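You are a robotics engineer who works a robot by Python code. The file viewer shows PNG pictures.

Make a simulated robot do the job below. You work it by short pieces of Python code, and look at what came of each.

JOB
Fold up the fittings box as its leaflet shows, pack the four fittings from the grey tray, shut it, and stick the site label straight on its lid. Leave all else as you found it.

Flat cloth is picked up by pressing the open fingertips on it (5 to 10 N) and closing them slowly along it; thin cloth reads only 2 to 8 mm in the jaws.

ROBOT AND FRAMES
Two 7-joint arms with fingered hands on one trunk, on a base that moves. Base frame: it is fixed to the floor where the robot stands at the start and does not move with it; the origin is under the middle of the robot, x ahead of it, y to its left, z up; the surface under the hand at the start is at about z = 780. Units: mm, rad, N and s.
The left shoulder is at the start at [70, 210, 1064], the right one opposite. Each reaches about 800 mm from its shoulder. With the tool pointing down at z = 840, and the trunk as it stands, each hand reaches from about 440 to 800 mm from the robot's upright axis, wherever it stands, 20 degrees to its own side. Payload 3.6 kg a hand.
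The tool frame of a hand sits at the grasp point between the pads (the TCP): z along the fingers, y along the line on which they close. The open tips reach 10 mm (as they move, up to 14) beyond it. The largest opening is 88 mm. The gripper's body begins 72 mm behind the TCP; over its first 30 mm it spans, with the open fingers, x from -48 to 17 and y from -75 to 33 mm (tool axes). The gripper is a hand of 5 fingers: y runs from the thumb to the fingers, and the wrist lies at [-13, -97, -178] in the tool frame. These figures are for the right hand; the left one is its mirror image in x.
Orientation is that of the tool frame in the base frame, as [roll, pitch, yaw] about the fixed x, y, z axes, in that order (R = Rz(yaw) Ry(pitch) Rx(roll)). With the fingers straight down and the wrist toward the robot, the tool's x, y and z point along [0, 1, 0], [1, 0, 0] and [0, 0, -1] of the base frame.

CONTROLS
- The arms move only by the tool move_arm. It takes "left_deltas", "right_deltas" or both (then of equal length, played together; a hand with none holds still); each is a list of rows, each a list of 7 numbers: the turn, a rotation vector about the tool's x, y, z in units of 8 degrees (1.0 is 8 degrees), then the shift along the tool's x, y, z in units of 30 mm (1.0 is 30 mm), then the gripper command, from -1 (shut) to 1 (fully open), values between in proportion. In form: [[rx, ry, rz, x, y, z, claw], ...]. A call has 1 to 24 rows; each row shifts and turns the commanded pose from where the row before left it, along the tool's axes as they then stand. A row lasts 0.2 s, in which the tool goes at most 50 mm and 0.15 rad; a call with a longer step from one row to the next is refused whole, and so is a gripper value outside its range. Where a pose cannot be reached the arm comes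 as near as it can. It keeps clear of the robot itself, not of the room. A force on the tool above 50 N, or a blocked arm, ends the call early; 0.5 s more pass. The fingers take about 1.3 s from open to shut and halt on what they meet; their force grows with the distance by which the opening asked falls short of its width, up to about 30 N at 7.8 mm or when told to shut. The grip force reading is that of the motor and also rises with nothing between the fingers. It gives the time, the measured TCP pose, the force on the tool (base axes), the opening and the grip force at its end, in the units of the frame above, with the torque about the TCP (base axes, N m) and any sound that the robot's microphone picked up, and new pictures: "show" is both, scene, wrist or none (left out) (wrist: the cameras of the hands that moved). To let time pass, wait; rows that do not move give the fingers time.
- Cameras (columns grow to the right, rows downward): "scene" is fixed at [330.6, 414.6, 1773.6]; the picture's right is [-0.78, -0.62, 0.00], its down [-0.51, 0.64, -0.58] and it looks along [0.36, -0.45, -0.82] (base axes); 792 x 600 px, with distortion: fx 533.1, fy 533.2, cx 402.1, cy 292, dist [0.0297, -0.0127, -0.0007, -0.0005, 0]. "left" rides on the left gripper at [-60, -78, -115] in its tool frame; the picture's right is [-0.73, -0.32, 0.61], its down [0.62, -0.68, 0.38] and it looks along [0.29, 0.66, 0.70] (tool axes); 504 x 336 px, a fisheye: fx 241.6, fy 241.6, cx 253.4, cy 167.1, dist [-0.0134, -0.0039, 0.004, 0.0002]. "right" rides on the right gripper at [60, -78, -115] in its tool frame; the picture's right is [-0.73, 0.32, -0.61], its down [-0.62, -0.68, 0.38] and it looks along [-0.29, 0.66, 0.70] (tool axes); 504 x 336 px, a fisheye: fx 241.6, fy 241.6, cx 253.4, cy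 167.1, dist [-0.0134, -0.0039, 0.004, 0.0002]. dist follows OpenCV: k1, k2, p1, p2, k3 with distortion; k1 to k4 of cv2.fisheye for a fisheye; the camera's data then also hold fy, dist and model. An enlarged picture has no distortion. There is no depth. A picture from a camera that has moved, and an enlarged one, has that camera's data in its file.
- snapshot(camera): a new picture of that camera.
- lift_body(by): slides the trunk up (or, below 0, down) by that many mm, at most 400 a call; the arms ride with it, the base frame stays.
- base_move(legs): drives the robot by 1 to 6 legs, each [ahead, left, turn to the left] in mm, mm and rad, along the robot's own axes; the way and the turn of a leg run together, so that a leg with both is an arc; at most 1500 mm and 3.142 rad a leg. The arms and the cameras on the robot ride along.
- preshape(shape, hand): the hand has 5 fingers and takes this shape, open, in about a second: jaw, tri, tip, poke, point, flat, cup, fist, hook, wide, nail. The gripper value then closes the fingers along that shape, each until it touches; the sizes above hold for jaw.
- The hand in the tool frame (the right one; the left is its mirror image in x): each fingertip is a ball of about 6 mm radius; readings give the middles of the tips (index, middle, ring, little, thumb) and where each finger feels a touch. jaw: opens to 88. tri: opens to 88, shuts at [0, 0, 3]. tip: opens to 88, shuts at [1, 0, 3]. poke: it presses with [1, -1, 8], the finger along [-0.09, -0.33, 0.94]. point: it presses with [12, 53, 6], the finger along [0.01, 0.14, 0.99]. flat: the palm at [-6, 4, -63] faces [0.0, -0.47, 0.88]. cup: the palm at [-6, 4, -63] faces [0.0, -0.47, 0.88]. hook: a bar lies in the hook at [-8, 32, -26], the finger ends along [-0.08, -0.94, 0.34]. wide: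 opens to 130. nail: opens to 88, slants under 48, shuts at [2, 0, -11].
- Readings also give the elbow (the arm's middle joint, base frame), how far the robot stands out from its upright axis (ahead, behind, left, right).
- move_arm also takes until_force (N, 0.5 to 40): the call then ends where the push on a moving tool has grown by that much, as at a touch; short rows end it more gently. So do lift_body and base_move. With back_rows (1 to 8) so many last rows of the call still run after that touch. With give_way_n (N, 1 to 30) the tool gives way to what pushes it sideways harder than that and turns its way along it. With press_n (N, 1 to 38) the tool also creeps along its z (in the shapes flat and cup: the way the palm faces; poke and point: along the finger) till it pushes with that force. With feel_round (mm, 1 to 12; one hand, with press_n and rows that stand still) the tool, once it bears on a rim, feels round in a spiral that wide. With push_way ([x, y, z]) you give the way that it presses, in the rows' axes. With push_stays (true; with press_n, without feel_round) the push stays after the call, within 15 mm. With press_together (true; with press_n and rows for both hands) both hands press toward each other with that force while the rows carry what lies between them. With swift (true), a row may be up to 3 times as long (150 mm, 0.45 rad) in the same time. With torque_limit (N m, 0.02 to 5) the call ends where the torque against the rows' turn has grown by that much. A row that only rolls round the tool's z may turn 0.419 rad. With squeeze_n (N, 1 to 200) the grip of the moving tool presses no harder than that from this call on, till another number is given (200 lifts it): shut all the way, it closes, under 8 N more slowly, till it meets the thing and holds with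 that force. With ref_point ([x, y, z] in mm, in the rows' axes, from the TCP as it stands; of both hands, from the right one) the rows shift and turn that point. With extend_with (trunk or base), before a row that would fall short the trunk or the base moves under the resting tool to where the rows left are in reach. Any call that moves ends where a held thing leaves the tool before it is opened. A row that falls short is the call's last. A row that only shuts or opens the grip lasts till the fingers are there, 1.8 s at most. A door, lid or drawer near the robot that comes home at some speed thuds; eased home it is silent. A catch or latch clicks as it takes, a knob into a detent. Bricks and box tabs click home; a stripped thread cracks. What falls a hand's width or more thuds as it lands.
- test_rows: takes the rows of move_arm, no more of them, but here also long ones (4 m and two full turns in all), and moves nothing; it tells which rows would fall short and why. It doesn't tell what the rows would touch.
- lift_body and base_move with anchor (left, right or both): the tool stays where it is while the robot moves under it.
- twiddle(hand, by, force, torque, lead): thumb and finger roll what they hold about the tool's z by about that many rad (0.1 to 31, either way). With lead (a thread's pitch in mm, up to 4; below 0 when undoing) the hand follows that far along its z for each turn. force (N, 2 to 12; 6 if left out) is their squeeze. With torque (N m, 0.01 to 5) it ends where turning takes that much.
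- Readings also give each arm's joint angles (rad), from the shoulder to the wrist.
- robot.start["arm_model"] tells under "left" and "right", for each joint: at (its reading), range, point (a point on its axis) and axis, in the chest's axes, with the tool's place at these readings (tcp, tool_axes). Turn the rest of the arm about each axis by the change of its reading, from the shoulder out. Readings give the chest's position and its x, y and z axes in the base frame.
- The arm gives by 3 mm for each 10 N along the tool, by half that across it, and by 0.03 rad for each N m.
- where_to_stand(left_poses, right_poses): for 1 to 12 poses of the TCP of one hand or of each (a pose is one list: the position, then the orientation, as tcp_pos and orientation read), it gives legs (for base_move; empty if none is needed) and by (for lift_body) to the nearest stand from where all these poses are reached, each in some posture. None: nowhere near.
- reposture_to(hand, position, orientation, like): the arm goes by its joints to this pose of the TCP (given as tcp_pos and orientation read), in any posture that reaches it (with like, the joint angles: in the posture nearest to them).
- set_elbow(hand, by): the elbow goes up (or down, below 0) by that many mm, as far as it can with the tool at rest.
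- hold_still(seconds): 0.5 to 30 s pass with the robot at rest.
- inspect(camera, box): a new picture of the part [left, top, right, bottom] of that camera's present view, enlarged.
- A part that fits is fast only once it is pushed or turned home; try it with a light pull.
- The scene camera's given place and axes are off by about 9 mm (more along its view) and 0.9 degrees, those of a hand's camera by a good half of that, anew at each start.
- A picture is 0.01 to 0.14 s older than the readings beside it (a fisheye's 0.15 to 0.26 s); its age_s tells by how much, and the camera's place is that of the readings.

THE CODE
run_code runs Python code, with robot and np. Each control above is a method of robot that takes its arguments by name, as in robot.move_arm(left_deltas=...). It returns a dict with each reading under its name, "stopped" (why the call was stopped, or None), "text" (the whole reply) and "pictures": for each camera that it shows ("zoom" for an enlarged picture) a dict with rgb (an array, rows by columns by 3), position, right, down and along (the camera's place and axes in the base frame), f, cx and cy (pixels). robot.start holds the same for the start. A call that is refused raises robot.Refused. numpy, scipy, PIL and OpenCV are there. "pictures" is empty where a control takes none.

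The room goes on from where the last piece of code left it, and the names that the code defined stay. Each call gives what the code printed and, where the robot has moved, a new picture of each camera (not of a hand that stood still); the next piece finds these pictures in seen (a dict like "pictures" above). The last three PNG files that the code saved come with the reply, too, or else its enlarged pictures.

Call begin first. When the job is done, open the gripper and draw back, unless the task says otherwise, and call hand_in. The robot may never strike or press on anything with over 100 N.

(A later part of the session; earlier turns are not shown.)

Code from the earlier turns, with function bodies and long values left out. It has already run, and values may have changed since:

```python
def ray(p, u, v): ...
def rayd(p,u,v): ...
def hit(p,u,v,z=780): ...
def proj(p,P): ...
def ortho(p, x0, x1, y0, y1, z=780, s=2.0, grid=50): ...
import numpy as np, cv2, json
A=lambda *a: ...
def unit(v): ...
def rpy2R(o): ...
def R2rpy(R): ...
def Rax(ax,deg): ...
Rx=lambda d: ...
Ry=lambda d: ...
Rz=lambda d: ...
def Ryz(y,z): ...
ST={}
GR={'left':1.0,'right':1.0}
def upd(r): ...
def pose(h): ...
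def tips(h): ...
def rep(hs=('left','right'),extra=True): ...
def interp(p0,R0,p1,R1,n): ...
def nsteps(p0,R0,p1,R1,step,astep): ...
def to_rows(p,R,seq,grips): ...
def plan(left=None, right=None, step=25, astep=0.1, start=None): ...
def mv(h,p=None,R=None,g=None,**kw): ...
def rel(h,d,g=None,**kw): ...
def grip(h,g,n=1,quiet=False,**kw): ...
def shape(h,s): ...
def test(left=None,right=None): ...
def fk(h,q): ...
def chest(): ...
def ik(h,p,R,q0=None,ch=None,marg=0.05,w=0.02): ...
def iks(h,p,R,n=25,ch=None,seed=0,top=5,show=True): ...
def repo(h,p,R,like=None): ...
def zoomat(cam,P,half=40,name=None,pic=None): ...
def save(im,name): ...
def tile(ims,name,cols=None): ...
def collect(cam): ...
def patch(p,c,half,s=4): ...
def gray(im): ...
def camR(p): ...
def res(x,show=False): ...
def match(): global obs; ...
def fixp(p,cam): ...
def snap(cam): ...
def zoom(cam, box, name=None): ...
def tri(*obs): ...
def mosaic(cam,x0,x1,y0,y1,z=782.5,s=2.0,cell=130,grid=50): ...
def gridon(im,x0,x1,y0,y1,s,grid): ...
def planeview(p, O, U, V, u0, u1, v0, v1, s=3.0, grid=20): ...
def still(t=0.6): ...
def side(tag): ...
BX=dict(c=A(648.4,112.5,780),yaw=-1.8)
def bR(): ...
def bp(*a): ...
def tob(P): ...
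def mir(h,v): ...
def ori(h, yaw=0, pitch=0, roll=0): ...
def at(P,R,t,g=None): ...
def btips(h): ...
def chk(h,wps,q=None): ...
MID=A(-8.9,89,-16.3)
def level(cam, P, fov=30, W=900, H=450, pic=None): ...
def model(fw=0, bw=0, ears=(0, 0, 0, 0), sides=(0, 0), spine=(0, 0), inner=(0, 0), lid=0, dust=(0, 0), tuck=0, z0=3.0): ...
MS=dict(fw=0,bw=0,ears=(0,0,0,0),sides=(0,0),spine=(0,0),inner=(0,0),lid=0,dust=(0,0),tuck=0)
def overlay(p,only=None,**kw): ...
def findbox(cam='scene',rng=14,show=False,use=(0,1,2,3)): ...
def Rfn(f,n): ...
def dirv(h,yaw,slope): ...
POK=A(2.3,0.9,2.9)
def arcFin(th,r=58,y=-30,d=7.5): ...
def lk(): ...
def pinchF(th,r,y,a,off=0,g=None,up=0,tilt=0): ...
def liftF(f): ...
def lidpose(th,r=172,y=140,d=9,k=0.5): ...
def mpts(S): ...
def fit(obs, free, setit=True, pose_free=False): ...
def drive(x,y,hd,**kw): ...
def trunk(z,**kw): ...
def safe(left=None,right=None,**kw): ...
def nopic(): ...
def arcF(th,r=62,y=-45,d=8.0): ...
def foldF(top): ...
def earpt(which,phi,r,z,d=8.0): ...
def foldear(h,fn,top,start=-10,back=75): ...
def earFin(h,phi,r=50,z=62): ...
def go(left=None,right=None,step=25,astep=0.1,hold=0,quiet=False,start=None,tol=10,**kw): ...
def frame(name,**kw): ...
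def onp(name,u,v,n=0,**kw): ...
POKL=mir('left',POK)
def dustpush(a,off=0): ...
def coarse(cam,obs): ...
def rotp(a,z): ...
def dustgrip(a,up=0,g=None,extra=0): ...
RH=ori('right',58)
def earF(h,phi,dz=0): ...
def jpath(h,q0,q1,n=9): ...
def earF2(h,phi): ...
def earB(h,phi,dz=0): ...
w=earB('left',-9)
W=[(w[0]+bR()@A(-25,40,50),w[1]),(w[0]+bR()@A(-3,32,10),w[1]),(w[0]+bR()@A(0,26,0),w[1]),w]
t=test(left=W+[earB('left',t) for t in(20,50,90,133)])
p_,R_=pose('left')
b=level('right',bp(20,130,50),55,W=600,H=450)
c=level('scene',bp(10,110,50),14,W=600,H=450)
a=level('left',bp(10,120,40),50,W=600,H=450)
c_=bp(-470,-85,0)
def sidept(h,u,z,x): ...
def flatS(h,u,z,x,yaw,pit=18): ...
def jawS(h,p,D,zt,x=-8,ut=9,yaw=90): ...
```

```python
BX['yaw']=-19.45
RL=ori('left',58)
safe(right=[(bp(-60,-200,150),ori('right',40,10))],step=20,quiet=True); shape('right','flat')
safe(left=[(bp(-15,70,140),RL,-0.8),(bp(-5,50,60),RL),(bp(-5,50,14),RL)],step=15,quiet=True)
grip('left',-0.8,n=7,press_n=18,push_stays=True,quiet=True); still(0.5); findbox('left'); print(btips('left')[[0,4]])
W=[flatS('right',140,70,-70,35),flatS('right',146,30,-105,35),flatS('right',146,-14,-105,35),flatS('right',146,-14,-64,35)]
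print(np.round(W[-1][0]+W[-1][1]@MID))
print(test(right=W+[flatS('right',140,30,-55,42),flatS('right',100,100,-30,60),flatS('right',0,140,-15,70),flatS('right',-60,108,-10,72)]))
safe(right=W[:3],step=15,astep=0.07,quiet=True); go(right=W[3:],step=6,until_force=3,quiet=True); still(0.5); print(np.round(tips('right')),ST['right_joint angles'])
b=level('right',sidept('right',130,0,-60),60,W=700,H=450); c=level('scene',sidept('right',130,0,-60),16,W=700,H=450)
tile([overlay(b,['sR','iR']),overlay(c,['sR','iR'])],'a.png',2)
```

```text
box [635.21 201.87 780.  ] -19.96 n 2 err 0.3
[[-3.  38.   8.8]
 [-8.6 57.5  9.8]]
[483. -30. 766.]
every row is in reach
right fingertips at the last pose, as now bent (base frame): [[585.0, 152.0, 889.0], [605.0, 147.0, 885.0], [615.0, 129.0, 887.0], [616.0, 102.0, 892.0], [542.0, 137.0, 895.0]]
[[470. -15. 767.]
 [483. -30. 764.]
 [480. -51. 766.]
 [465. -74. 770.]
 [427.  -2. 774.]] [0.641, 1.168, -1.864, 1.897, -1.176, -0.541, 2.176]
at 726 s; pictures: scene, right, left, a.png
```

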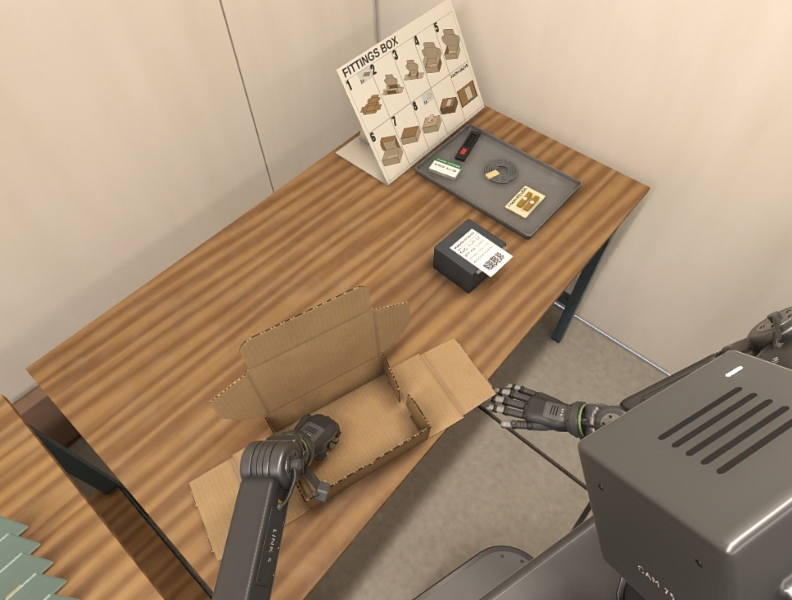

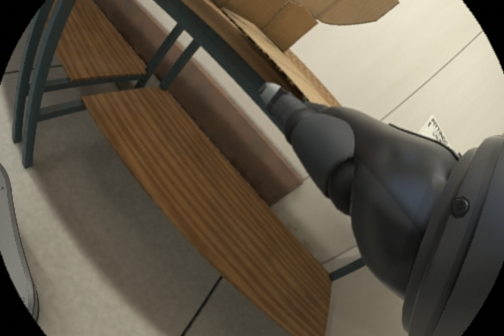

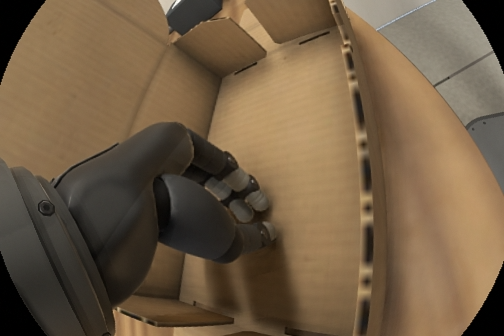

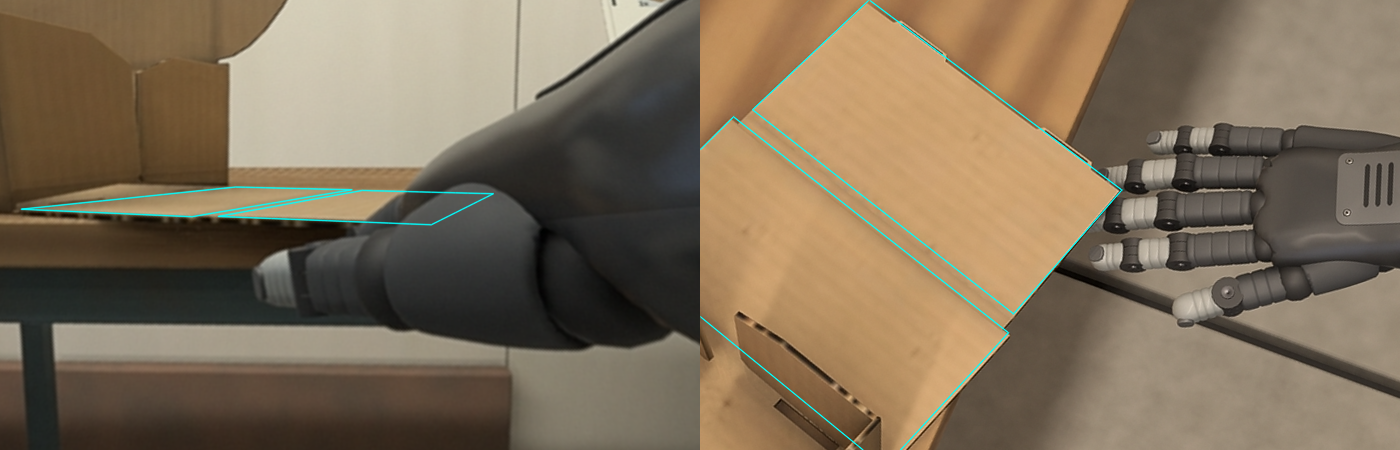

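```python
def arcS(h,psi,r,x,yaw): return flatS(h,r*np.cos(np.radians(psi)),2+r*np.sin(np.radians(psi)),x,yaw)
ims=[]
for W in ([flatS('right',144,10,-63,35),flatS('right',136,22,-55,38),arcS('right',22,130,-48,42),arcS('right',36,130,-40,48)],[arcS('right',50,130,-33,54),arcS('right',65,130,-27,60),arcS('right',78,130,-22,64)]):
    r=safe(right=W,step=6,until_force=5,quiet=True); still(0.6); print(ST['right_mean force'],ST.get('right_touch'),btips('right')[1],ST['right_joint angles'])
    ims.append(level('right',sidept('right',40,60,-30),75,W=600,H=450)['rgb']); ims.append(level('left',sidept('right',30,70,0),60,W=600,H=450)['rgb'])
    if r['stopped']: break
tile(ims,'a.png',2)
```

```text
[0.12, -0.75, -0.59] [[14.0, 85.9, -24.4], None, None, None, None] [ -40.3 -227.6   78.7] [1.016, 1.292, -1.946, 2.112, -0.728, -0.22, 1.74]
[-0.03, -0.67, 0.04] [None, [-5.0, 96.4, -15.9], None, None, None] [ -23.4 -150.9  128.6] [1.492, 1.079, -2.246, 2.08, -0.459, -0.044, 1.606]
at 736 s; pictures: scene, right, a.png
```

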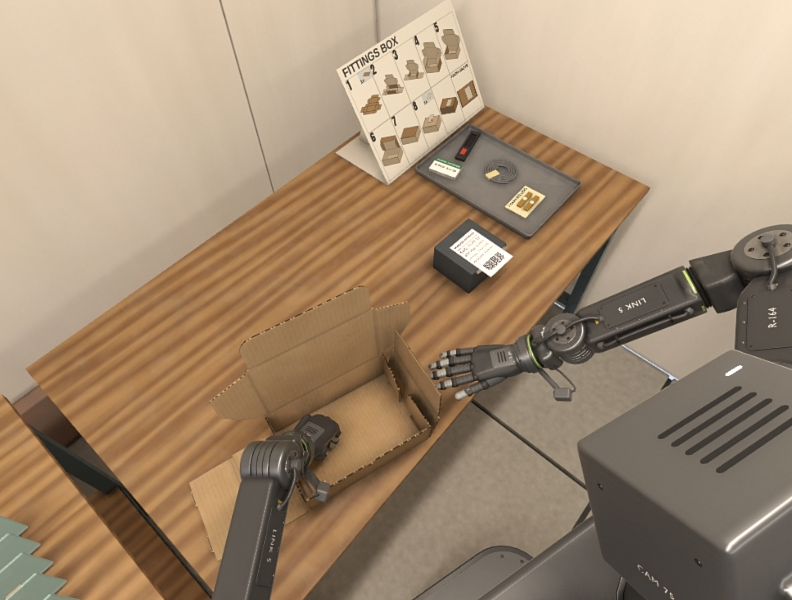

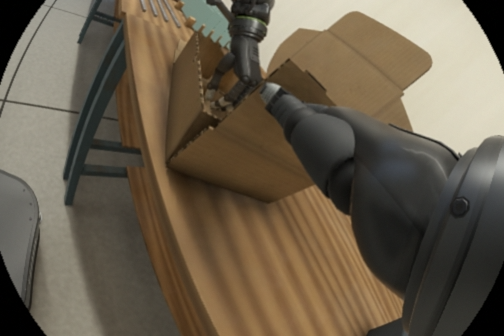

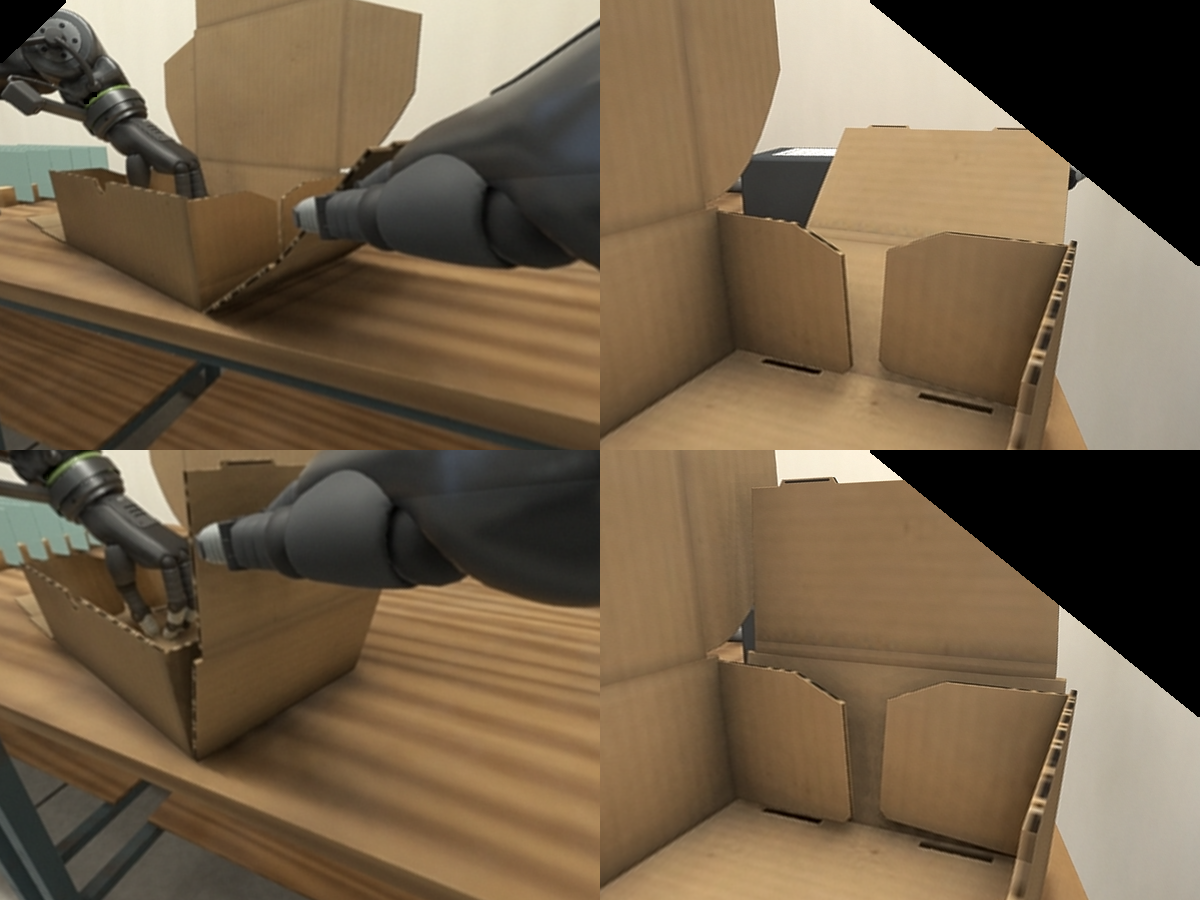

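```python
def rollS(h,al,s=58,x=-12,yaw=70):
    a=np.radians(al); return flatS(h,-4-s*np.sin(a)+8*np.cos(a),84+s*np.cos(a)+8*np.sin(a),x,yaw,np.interp(al,[20,100],[18,-8]))
print(test(right=[rollS('right',a) for a in(5,25,45,70,95)]))
ims=[]
for W in ([rollS('right',5,52,-18,66),rollS('right',25,55,-14,68),rollS('right',45)],[rollS('right',a) for a in(60,75,92)]):
    r=safe(right=W,step=5,astep=0.05,until_force=6,quiet=True); still(0.6); print(ST['right_mean force'],ST.get('right_touch'),btips('right')[1],ST['right_joint angles'])
    ims.append(level('right',sidept('right',0,70,-50),75,W=600,H=450)['rgb']); ims.append(level('left',sidept('right',-20,80,0),65,W=600,H=450)['rgb'])
    if r['stopped']: break
tile(ims,'a.png',2)
```

```text
every row is in reach
right fingertips at the last pose, as now bent (base frame): [[582.0, 151.0, 868.0], [604.0, 147.0, 866.0], [614.0, 130.0, 870.0], [618.0, 106.0, 884.0], [547.0, 146.0, 894.0]]
[-0.93, -1.96, 0.78] [None, [-5.9, 93.6, -14.5], None, None, None] [-11.2 -84.5 131.2] [1.78, 0.693, -2.478, 2.035, -0.253, -0.11, 1.684]
[0.28, -0.76, 1.2] [None, [-9.5, 90.4, -12.7], None, None, None] [-11.  -61.6  90.6] [1.88, 0.386, -2.555, 1.977, 0.75, -0.188, 0.981]
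at 743 s; pictures: scene, right, a.png
```

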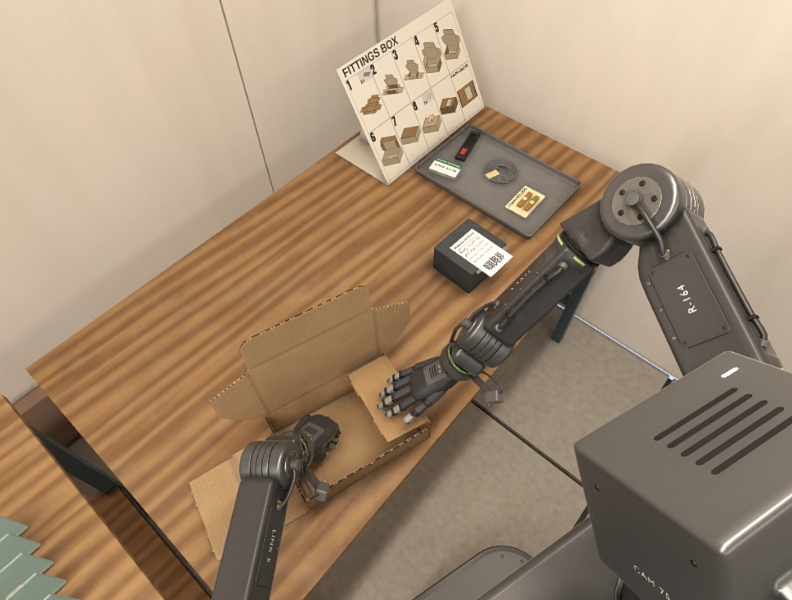

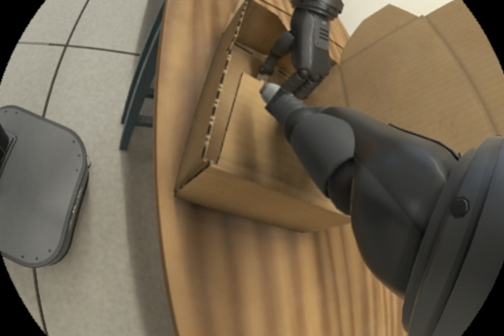

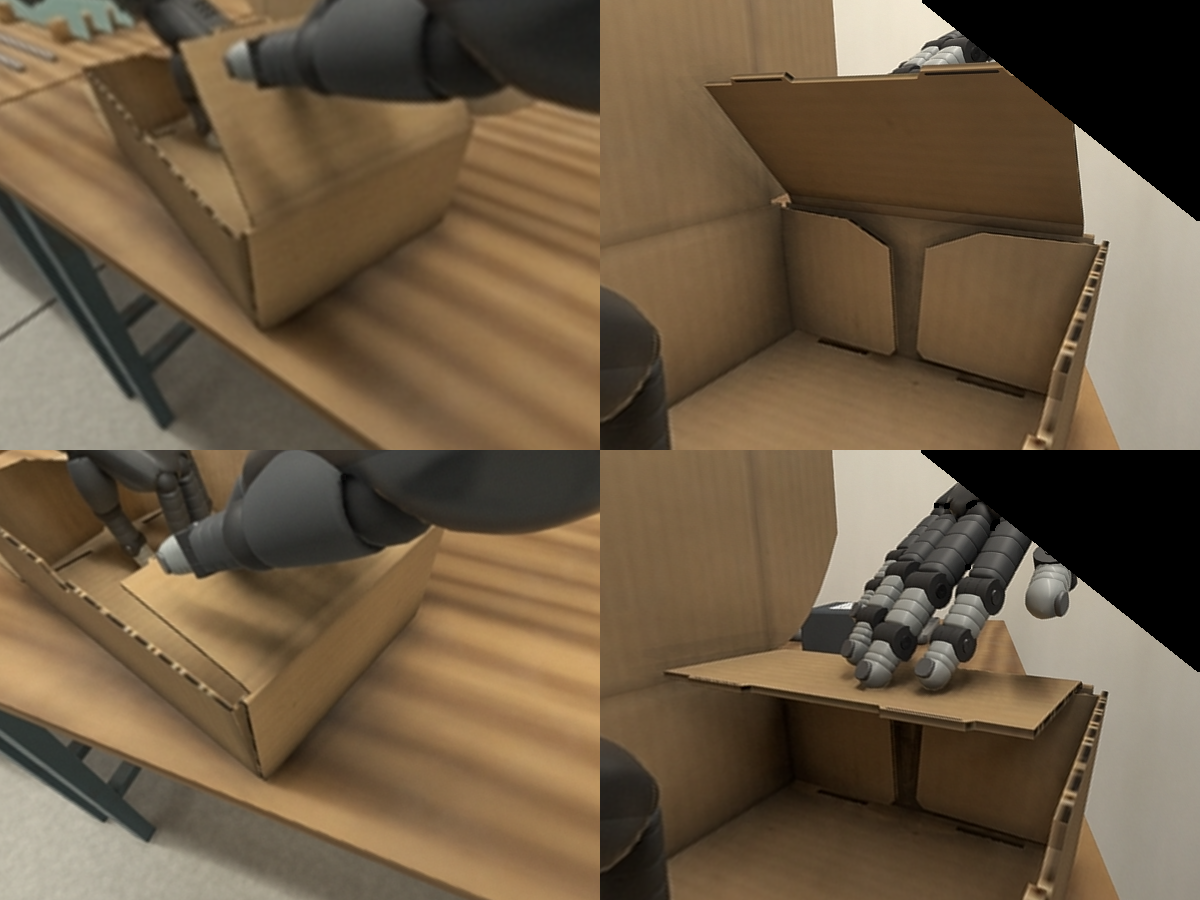

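```python
go(right=[rollS('right',a) for a in(70,45,20)]+[arcS('right',78,132,-15,66),arcS('right',55,135,-15,64),flatS('right',130,125,-15,64)],step=10,astep=0.06,quiet=True)
shape('right','jaw'); still(0.6); print(ST['right_joint angles'])
MS.update(sides=[0,62],spine=[0,18],inner=[0,18])
b=level('right',sidept('right',30,70,-50),70,W=700,H=500); c=level('scene',sidept('right',20,70,0),18,W=700,H=500)
tile([overlay(b,['sR','iR','floor']),overlay(c,['sR','iR','floor'])],'a.png',2)
```

```text
[1.761, 1.225, -2.548, 1.927, 0.14, 0.302, 0.946]
at 751 s; pictures: scene, right, a.png
```

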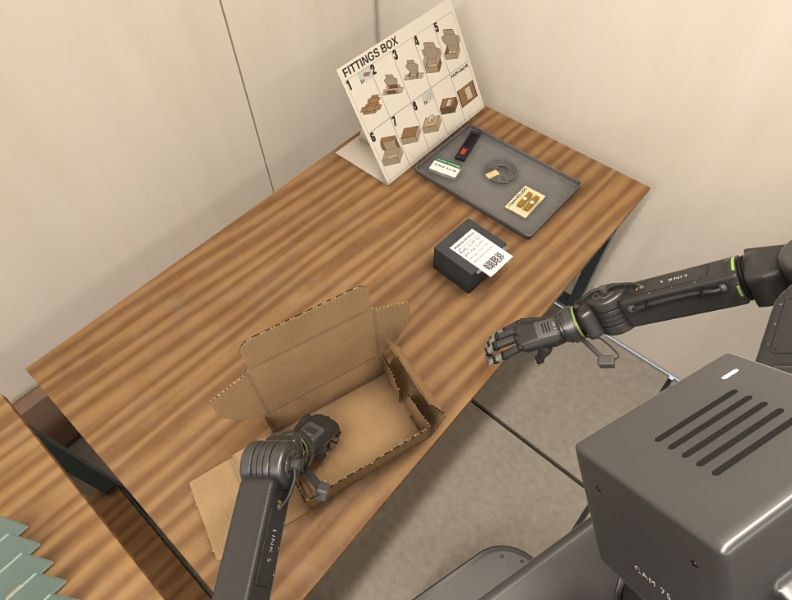

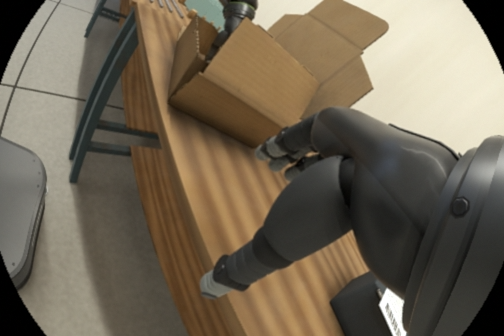

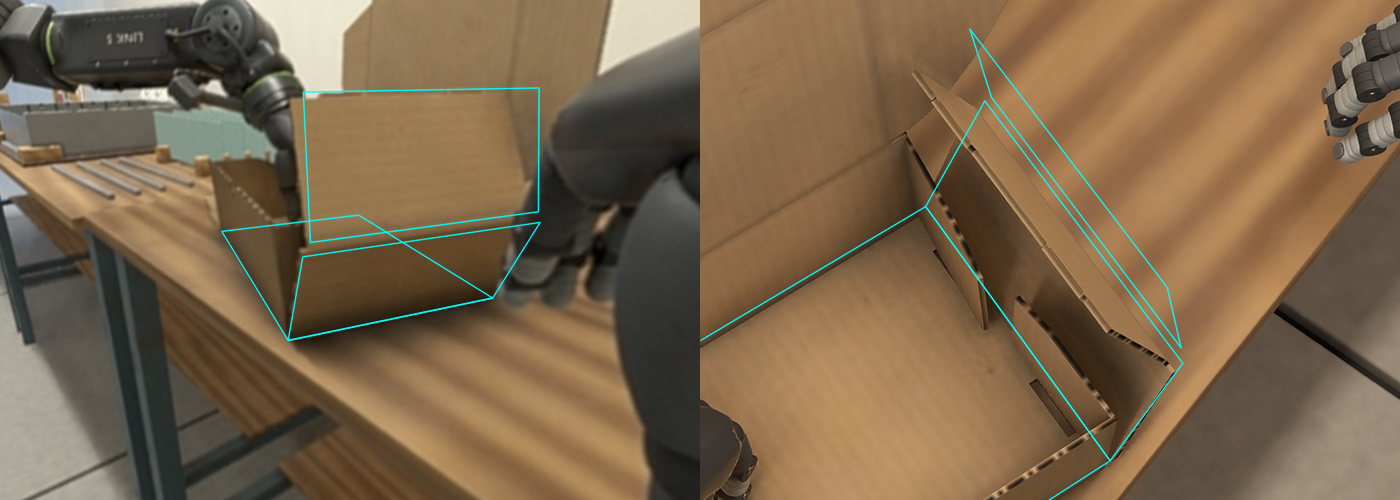

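```python
MS.update(sides=[0,90],spine=[0,90],inner=[0,90])
W0=[jawS('right',35,80,85,ut=150,yaw=80),jawS('right',35,80,63,ut=105,yaw=86)]
W1=[jawS('right',35,80,62,ut=50,yaw=88),jawS('right',35,80,62,ut=10),jawS('right',20,78,62,ut=10)]
W2=[jawS('right',0,70,62,ut=10),jawS('right',0,58,50,ut=10)]
W3=[jawS('right',0,46,40,ut=10),jawS('right',0,34,36,ut=10)]
print(test(right=W0+W1+W2+W3))
safe(right=W0,step=12,astep=0.06,quiet=True)
ims=[]
for W in (W1,W2):
    r=go(right=W,step=5,astep=0.04,until_force=7,quiet=True); still(0.8); print(ST['right_mean force'],ST.get('right_touch'),btips('right')[[1,4]].tolist(),ST['right_joint angles'])
    ims.append(level('right',sidept('right',-10,50,-50),75,W=600,H=450)['rgb']); ims.append(level('left',sidept('right',-20,60,0),65,W=600,H=450)['rgb'])
    if r['stopped']: break
tile(ims,'a.png',2)
```

```text
every row is in reach
right fingertips at the last pose, as now bent (base frame): [[600.0, 143.0, 815.0], [614.0, 140.0, 814.0], [627.0, 134.0, 817.0], [638.0, 126.0, 832.0], [571.0, 48.0, 816.0]]
[0.28, -0.01, 1.24] [[5.1, 37.3, 9.5], [-9.6, 39.5, 10.5], None, None, None] [[2.8, -59.6, 89.4], [-6.9, -132.7, 62.4]] [1.531, 0.527, -2.257, 1.585, 0.131, 0.394, 1.1]
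[0.48, 1.22, 2.21] [[5.0, 24.4, 7.7], [-9.7, 25.4, 8.4], None, None, None] [[1.3, -75.8, 46.5], [-7.9, -130.4, 47.5]] [1.744, 0.227, -2.564, 1.59, 0.143, 0.251, 1.346]
at 766 s; pictures: scene, right, a.png
```

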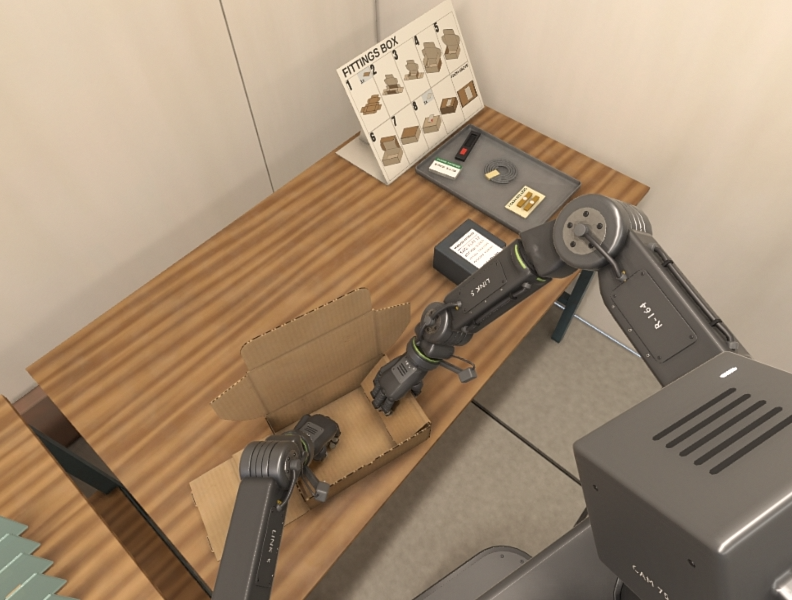

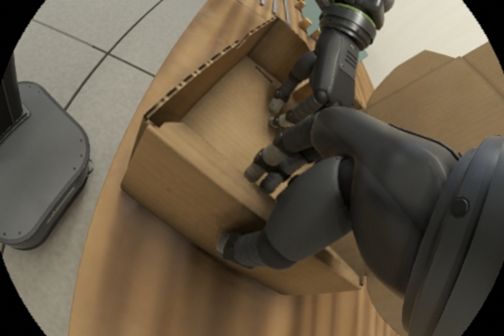

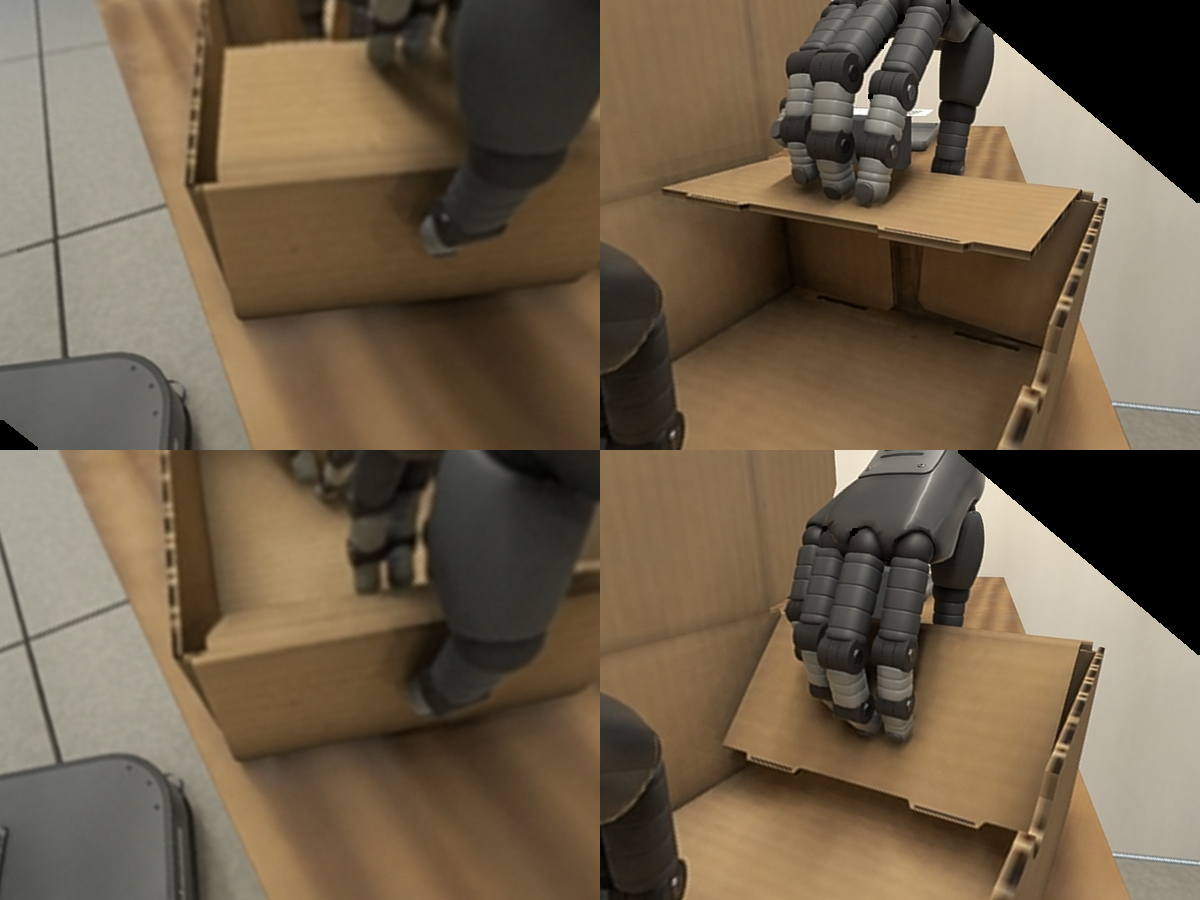

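```python
ims=[]
r=go(right=W3,step=4,astep=0.04,until_force=8,squeeze_n=20); still(0.8); print(ST['right_mean force'],btips('right')[[1,4]].tolist())
ims.append(level('left',sidept('right',-15,30,0),60,W=700,H=450)['rgb'])
if not r['stopped']:
    w=jawS('right',0,23,34,ut=9)
    r=go(right=[(w[0],w[1],-0.8)],step=2,hold=2); r=grip('right',-1,squeeze_n=20); still(0.8); rep('right')
    ims.append(level('left',sidept('right',-15,30,0),60,W=700,H=450)['rgb'])
tile(ims,'a.png',2)
```

```text
R p[588.0, 96.2, 818.0] o[-3.14, -0.001, 2.792] F[0.0, 2.3, 0.3] w25.3 gf8.8
  stopped: stopped in row 5 (right hand): the held thing left the tool; the commanded pose is now the measured one
  > left_still pressing with: 18
  > left_touch: [[-8.3, 10.3, 9.5], -, -, -, [-3.4, -13.9, 10.5]]
  > right_touch: [[4.9, 15.7, 4.9], [-9.1, 16.4, 4.8], -, -, [-0.1, -8.1, 1.4]]
  > right joints allow a turn about the tool's z of: [3.316, -1.571]
  > stopped in row 5 (right hand): the held thing left the tool; the commanded pose is now the measured one
[1.39, 1.43, -0.2] [[2.0, -96.3, 36.1], [-8.8, -128.6, 37.2]]
at 768 s; pictures: scene, right, a.png
```

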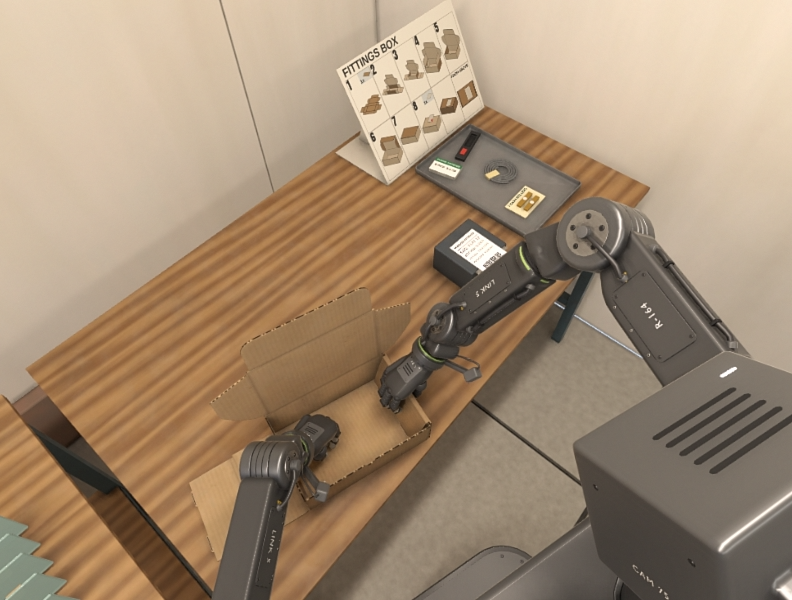

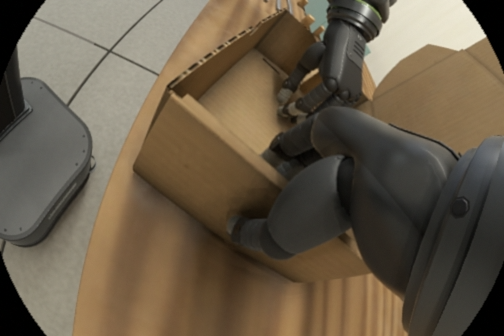

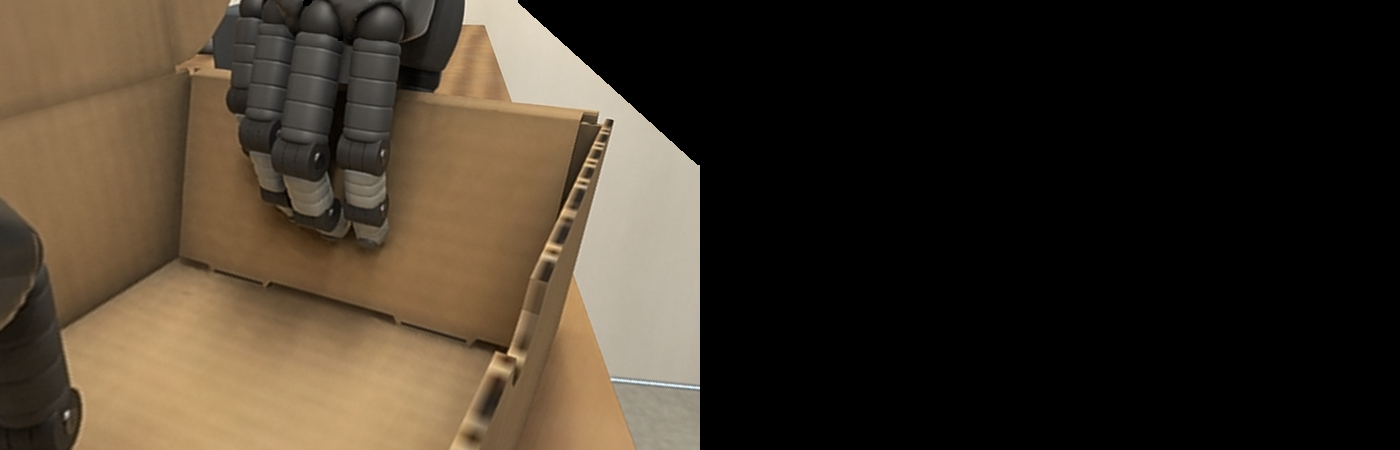

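```python
p_,R_=pose('right'); print(tob(p_),GR['right'])
r=go(right=[(sidept('right',-6,36,-8),R_,-0.66),(sidept('right',-2.5,35,-8),R_,-0.85)],step=1.5,hold=3,squeeze_n=22)
r=grip('right',-1,squeeze_n=22); still(0.8); print(ST['right_mean force'],btips('right')[[1,4]].tolist(),ST['right_grip_width'])
tile([level('left',sidept('right',-10,25,0),55,W=800,H=450)['rgb']],'a.png',2)
```

```text
[  -7.87 -116.35   39.9 ] -0.5113636363636364
R p[587.4, 95.3, 818.3] o[3.136, 0.006, 2.797] F[4.1, 5.3, 8.6] w21.3 gf22.1
  > left_mean force: [-0.53, -1.72, 17.67]
  > left_still pressing with: 18
  > left_touch: [-, -, -, -, [-2.1, -13.0, 9.8]]
  > right_mean force: [4.46, 5.69, 9.01]
  > right_touch: [[4.5, 16.2, 3.4], [-9.4, 16.7, 4.4], [-23.5, 15.1, 1.3], [-36.4, 12.5, -8.9], [-0.1, -7.0, 1.2]]
  > right joints allow a turn about the tool's z of: [3.316, -1.745]
R p[587.5, 95.4, 818.0] o[3.136, 0.005, 2.797] F[3.2, 6.7, 10.1] w21.4 gf22.1
  > left_mean force: [-0.39, -0.97, 17.33]
  > left_still pressing with: 18
  > left_touch: [[-9.2, 9.9, 10.3], -, -, -, [-3.0, -12.9, 10.5]]
  > right_mean force: [3.45, 5.86, 10.87]
  > right_touch: [[5.0, 15.6, 3.7], [-9.4, 16.1, 4.4], [-22.3, 15.1, 1.2], [-36.2, 11.9, -8.7], [-0.2, -7.3, 1.2]]
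  > right joints allow a turn about the tool's z of: [3.316, -1.745]
[3.38, 5.92, 10.39] [[-0.2, -96.9, 35.7], [-8.9, -127.2, 37.0]] 21.4
at 772 s; pictures: scene, a.png
```

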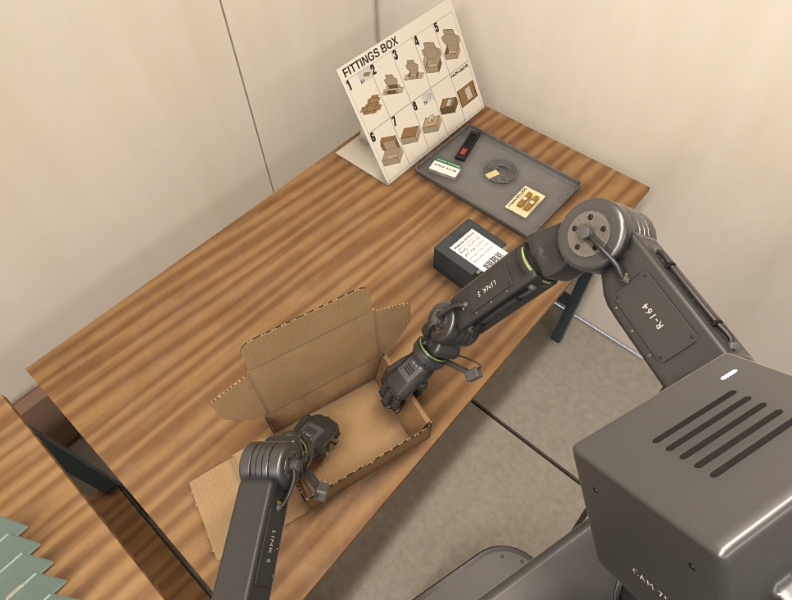

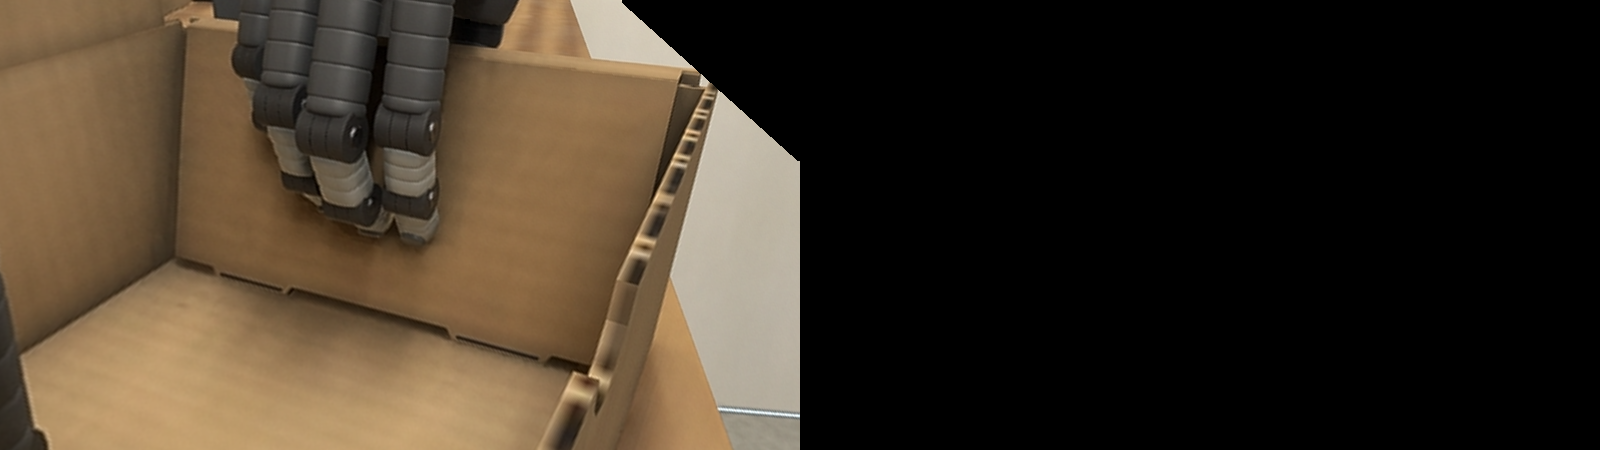

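```python
i0=level('left',sidept('right',-22,5,-42),22,W=700,H=400)
r=upd(robot.move_arm(right_deltas=[[0,0,0,0,0,-1.0/30,-1]]*5+[[0,0,0,0,0,0,-1]]*3)); rep('right'); print(btips('right')[[1,4]].tolist())
i1=level('left',sidept('right',-22,5,-42),22,W=700,H=400)
tile([i0['rgb'],i1['rgb']],'a.png',2)
```

```text
R p[586.6, 94.0, 819.5] o[-3.141, 0.001, 2.801] F[3.6, 5.0, 0.1] w20.5 gf22.1
  > left_mean force: [-0.13, -2.94, 17.13]
  > left_still pressing with: 18
  > left_touch: [[-8.6, 11.2, 9.4], -, -, -, [-2.9, -14.2, 10.0]]
  > right_mean force: [3.21, 5.97, -0.13]
  > right_touch: [[5.4, 15.4, 3.8], [-9.2, 15.9, 4.7], [-22.9, 14.2, 1.4], [-36.4, 12.3, -9.0], [1.2, -5.9, 1.0]]
  > right joints allow a turn about the tool's z of: [3.316, -1.745]
[[-0.5, -98.5, 37.2], [-9.8, -126.6, 39.0]]
at 775 s; pictures: scene, a.png
```

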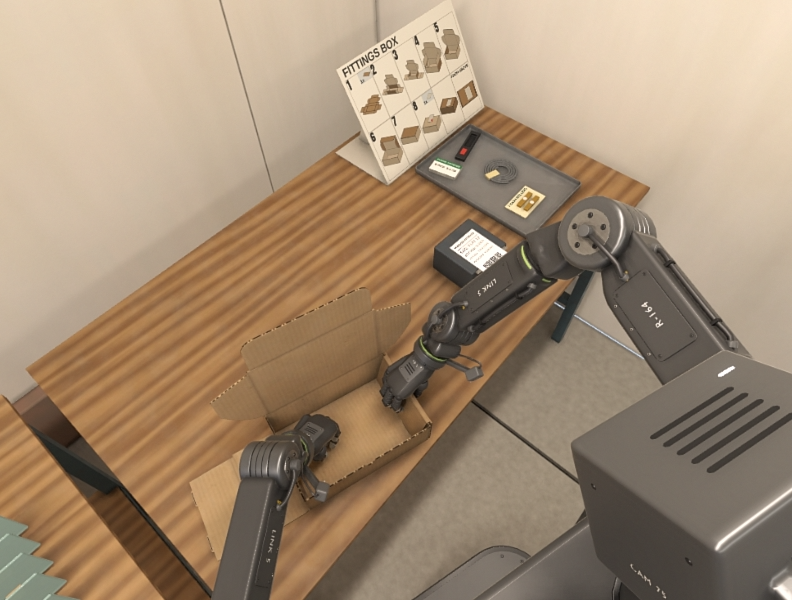

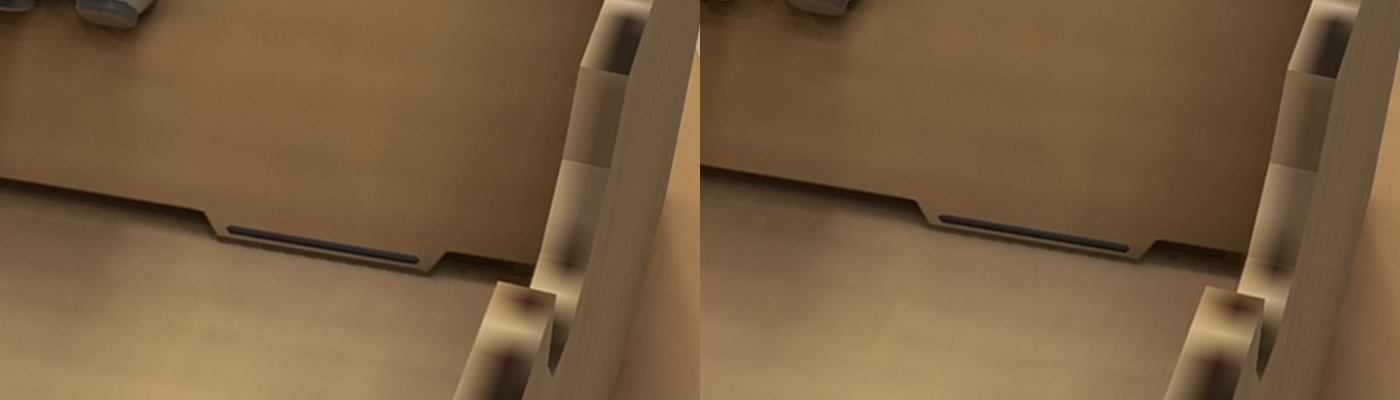

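```python
r=upd(robot.move_arm(right_deltas=[[0,0,0,0,0,0,-1]]*6,squeeze_n=32)); rep('right')
r=upd(robot.move_arm(right_deltas=[[0,0,0,0,0,-0.7/30,-1]]*3+[[0,0,0,0,0,0,-1]]*3)); rep('right'); print(btips('right')[[1,4]].tolist())
i1=level('left',sidept('right',-22,5,-42),22,W=700,H=400); i2=level('right',sidept('right',-5,70,-72),25,W=700,H=400)
tile([i1['rgb'],i2['rgb']],'a.png',2)
```

```text
R p[586.9, 90.7, 820.1] o[-3.14, 0.002, 2.794] F[1.4, -0.8, -0.9] w11.6 gf30.0
  > left_mean force: [0.03, -1.98, 17.59]
  > left_still pressing with: 18
  > left_touch: [[-9.5, 11.4, 10.5], -, -, -, [-2.8, -14.7, 9.8]]
  > right_mean force: [-0.35, 1.01, -0.03]
  > right_touch: [[7.8, 7.7, 3.2], [-7.5, 7.7, 2.1], [-22.5, 8.1, -0.6], [-36.7, 8.4, -10.0], [0.9, -0.7, 0.2]]
  > right joints allow a turn about the tool's z of: [3.316, -1.745]
R p[585.7, 90.0, 818.9] o[-3.139, -0.003, 2.798] F[0.2, 1.9, -2.3] w10.0 gf30.0
  > left_mean force: [-0.91, 0.2, 18.41]
  > left_still pressing with: 18
  > left_touch: [[-8.7, 9.7, 10.2], -, -, -, [-2.8, -12.9, 10.6]]
  > right_mean force: [0.2, 0.32, -2.64]
  > right_touch: [[4.7, 8.5, 3.5], [-8.2, 8.3, 2.1], [-22.9, 8.1, -1.2], [-35.1, 8.2, -11.1], [0.9, -1.0, 0.1]]
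  > right joints allow a turn about the tool's z of: [3.316, -1.745]
[[-0.5, -109.5, 36.8], [-10.5, -126.9, 39.6]]
at 778 s; pictures: scene, right, a.png
```

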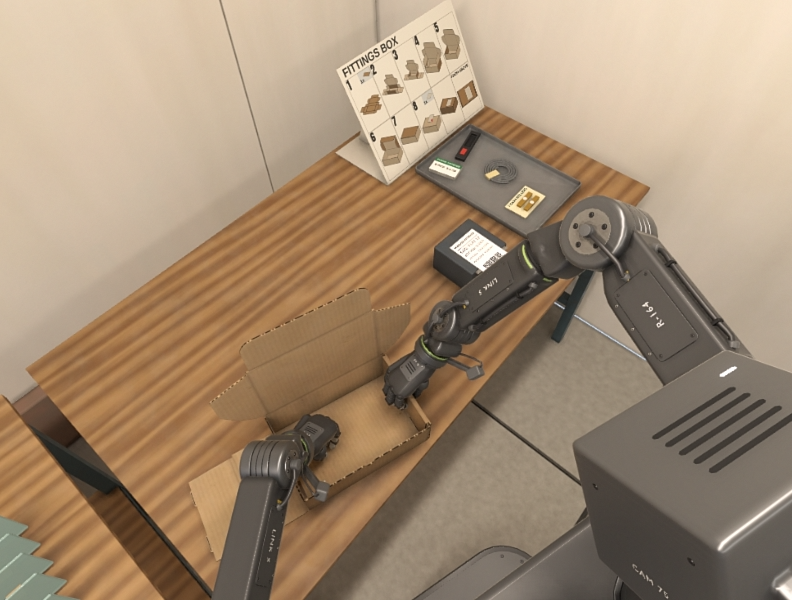

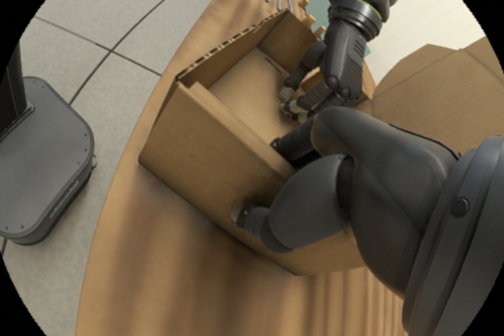

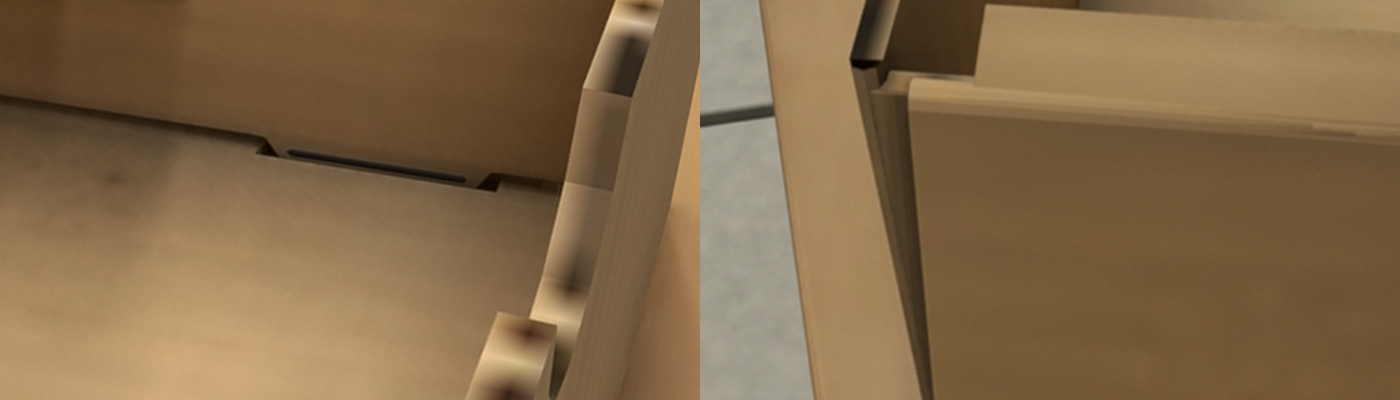

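```python
print([k for k in ST if 'sound' in k.lower() or 'hear' in k.lower()])
r=upd(robot.move_arm(right_deltas=[[0,0,0,0,0,1.0/30,-1]]*5+[[0,0,0,0,0,0,-1]]*3)); rep('right')
i0=level('left',sidept('right',-8,3,-42),20,W=700,H=300)
r=upd(robot.move_arm(right_deltas=[[0,0,0,0,0,-1.0/30,-1]]*3)); 
r=grip('right',-0.2); still(1.0); rep('right')
i1=level('left',sidept('right',-8,3,-42),20,W=700,H=300); i2=level('right',sidept('right',-5,70,-72),25,W=700,H=300); i3=level('left',sidept('right',-8,3,42),20,W=700,H=300)
tile([i0['rgb'],i1['rgb'],i2['rgb'],i3['rgb']],'a.png',2)
```

```text
[]
R p[585.3, 92.2, 819.1] o[-3.141, -0.001, 2.798] F[-3.0, -1.2, 4.4] w10.6 gf29.8
  > left_mean force: [0.73, -0.74, 17.4]
  > left_still pressing with: 18
  > left_touch: [[-9.3, 11.0, 10.3], -, -, -, [-3.3, -14.2, 10.1]]
  > right_mean force: [-2.79, -1.38, 4.06]
  > right_touch: [[3.7, 8.1, 2.8], [-8.3, 7.6, 1.9], [-23.0, 8.5, -1.3], [-35.9, 8.4, -9.4], [0.7, -0.8, -0.4]]
  > right joints allow a turn about the tool's z of: [3.316, -1.745]
R p[586.4, 90.3, 820.9] o[-3.14, 0.0, 2.793] F[1.2, 0.0, -0.2] w33.1 gf0.0
  > left_mean force: [0.2, -0.17, 17.64]
  > left_still pressing with: 18
  > left_touch: [[-9.0, 11.3, 9.3], -, -, -, [-3.1, -14.6, 10.0]]
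  > right_mean force: [-0.5, 0.17, -0.48]
  > right joints allow a turn about the tool's z of: [3.316, -1.745]
  > heard: click, click
R p[586.5, 90.7, 820.7] o[-3.14, 0.0, 2.793] F[-0.7, 0.2, 0.3] w33.6 gf0.1
  > left_mean force: [-0.66, -0.09, 18.48]
  > left_still pressing with: 18
  > left_touch: [[-9.9, 11.1, 9.9], -, -, -, [-2.7, -12.8, 9.7]]
  > right_mean force: [-0.08, -0.21, 0.04]
at 784 s; pictures: scene, right, a.png
```

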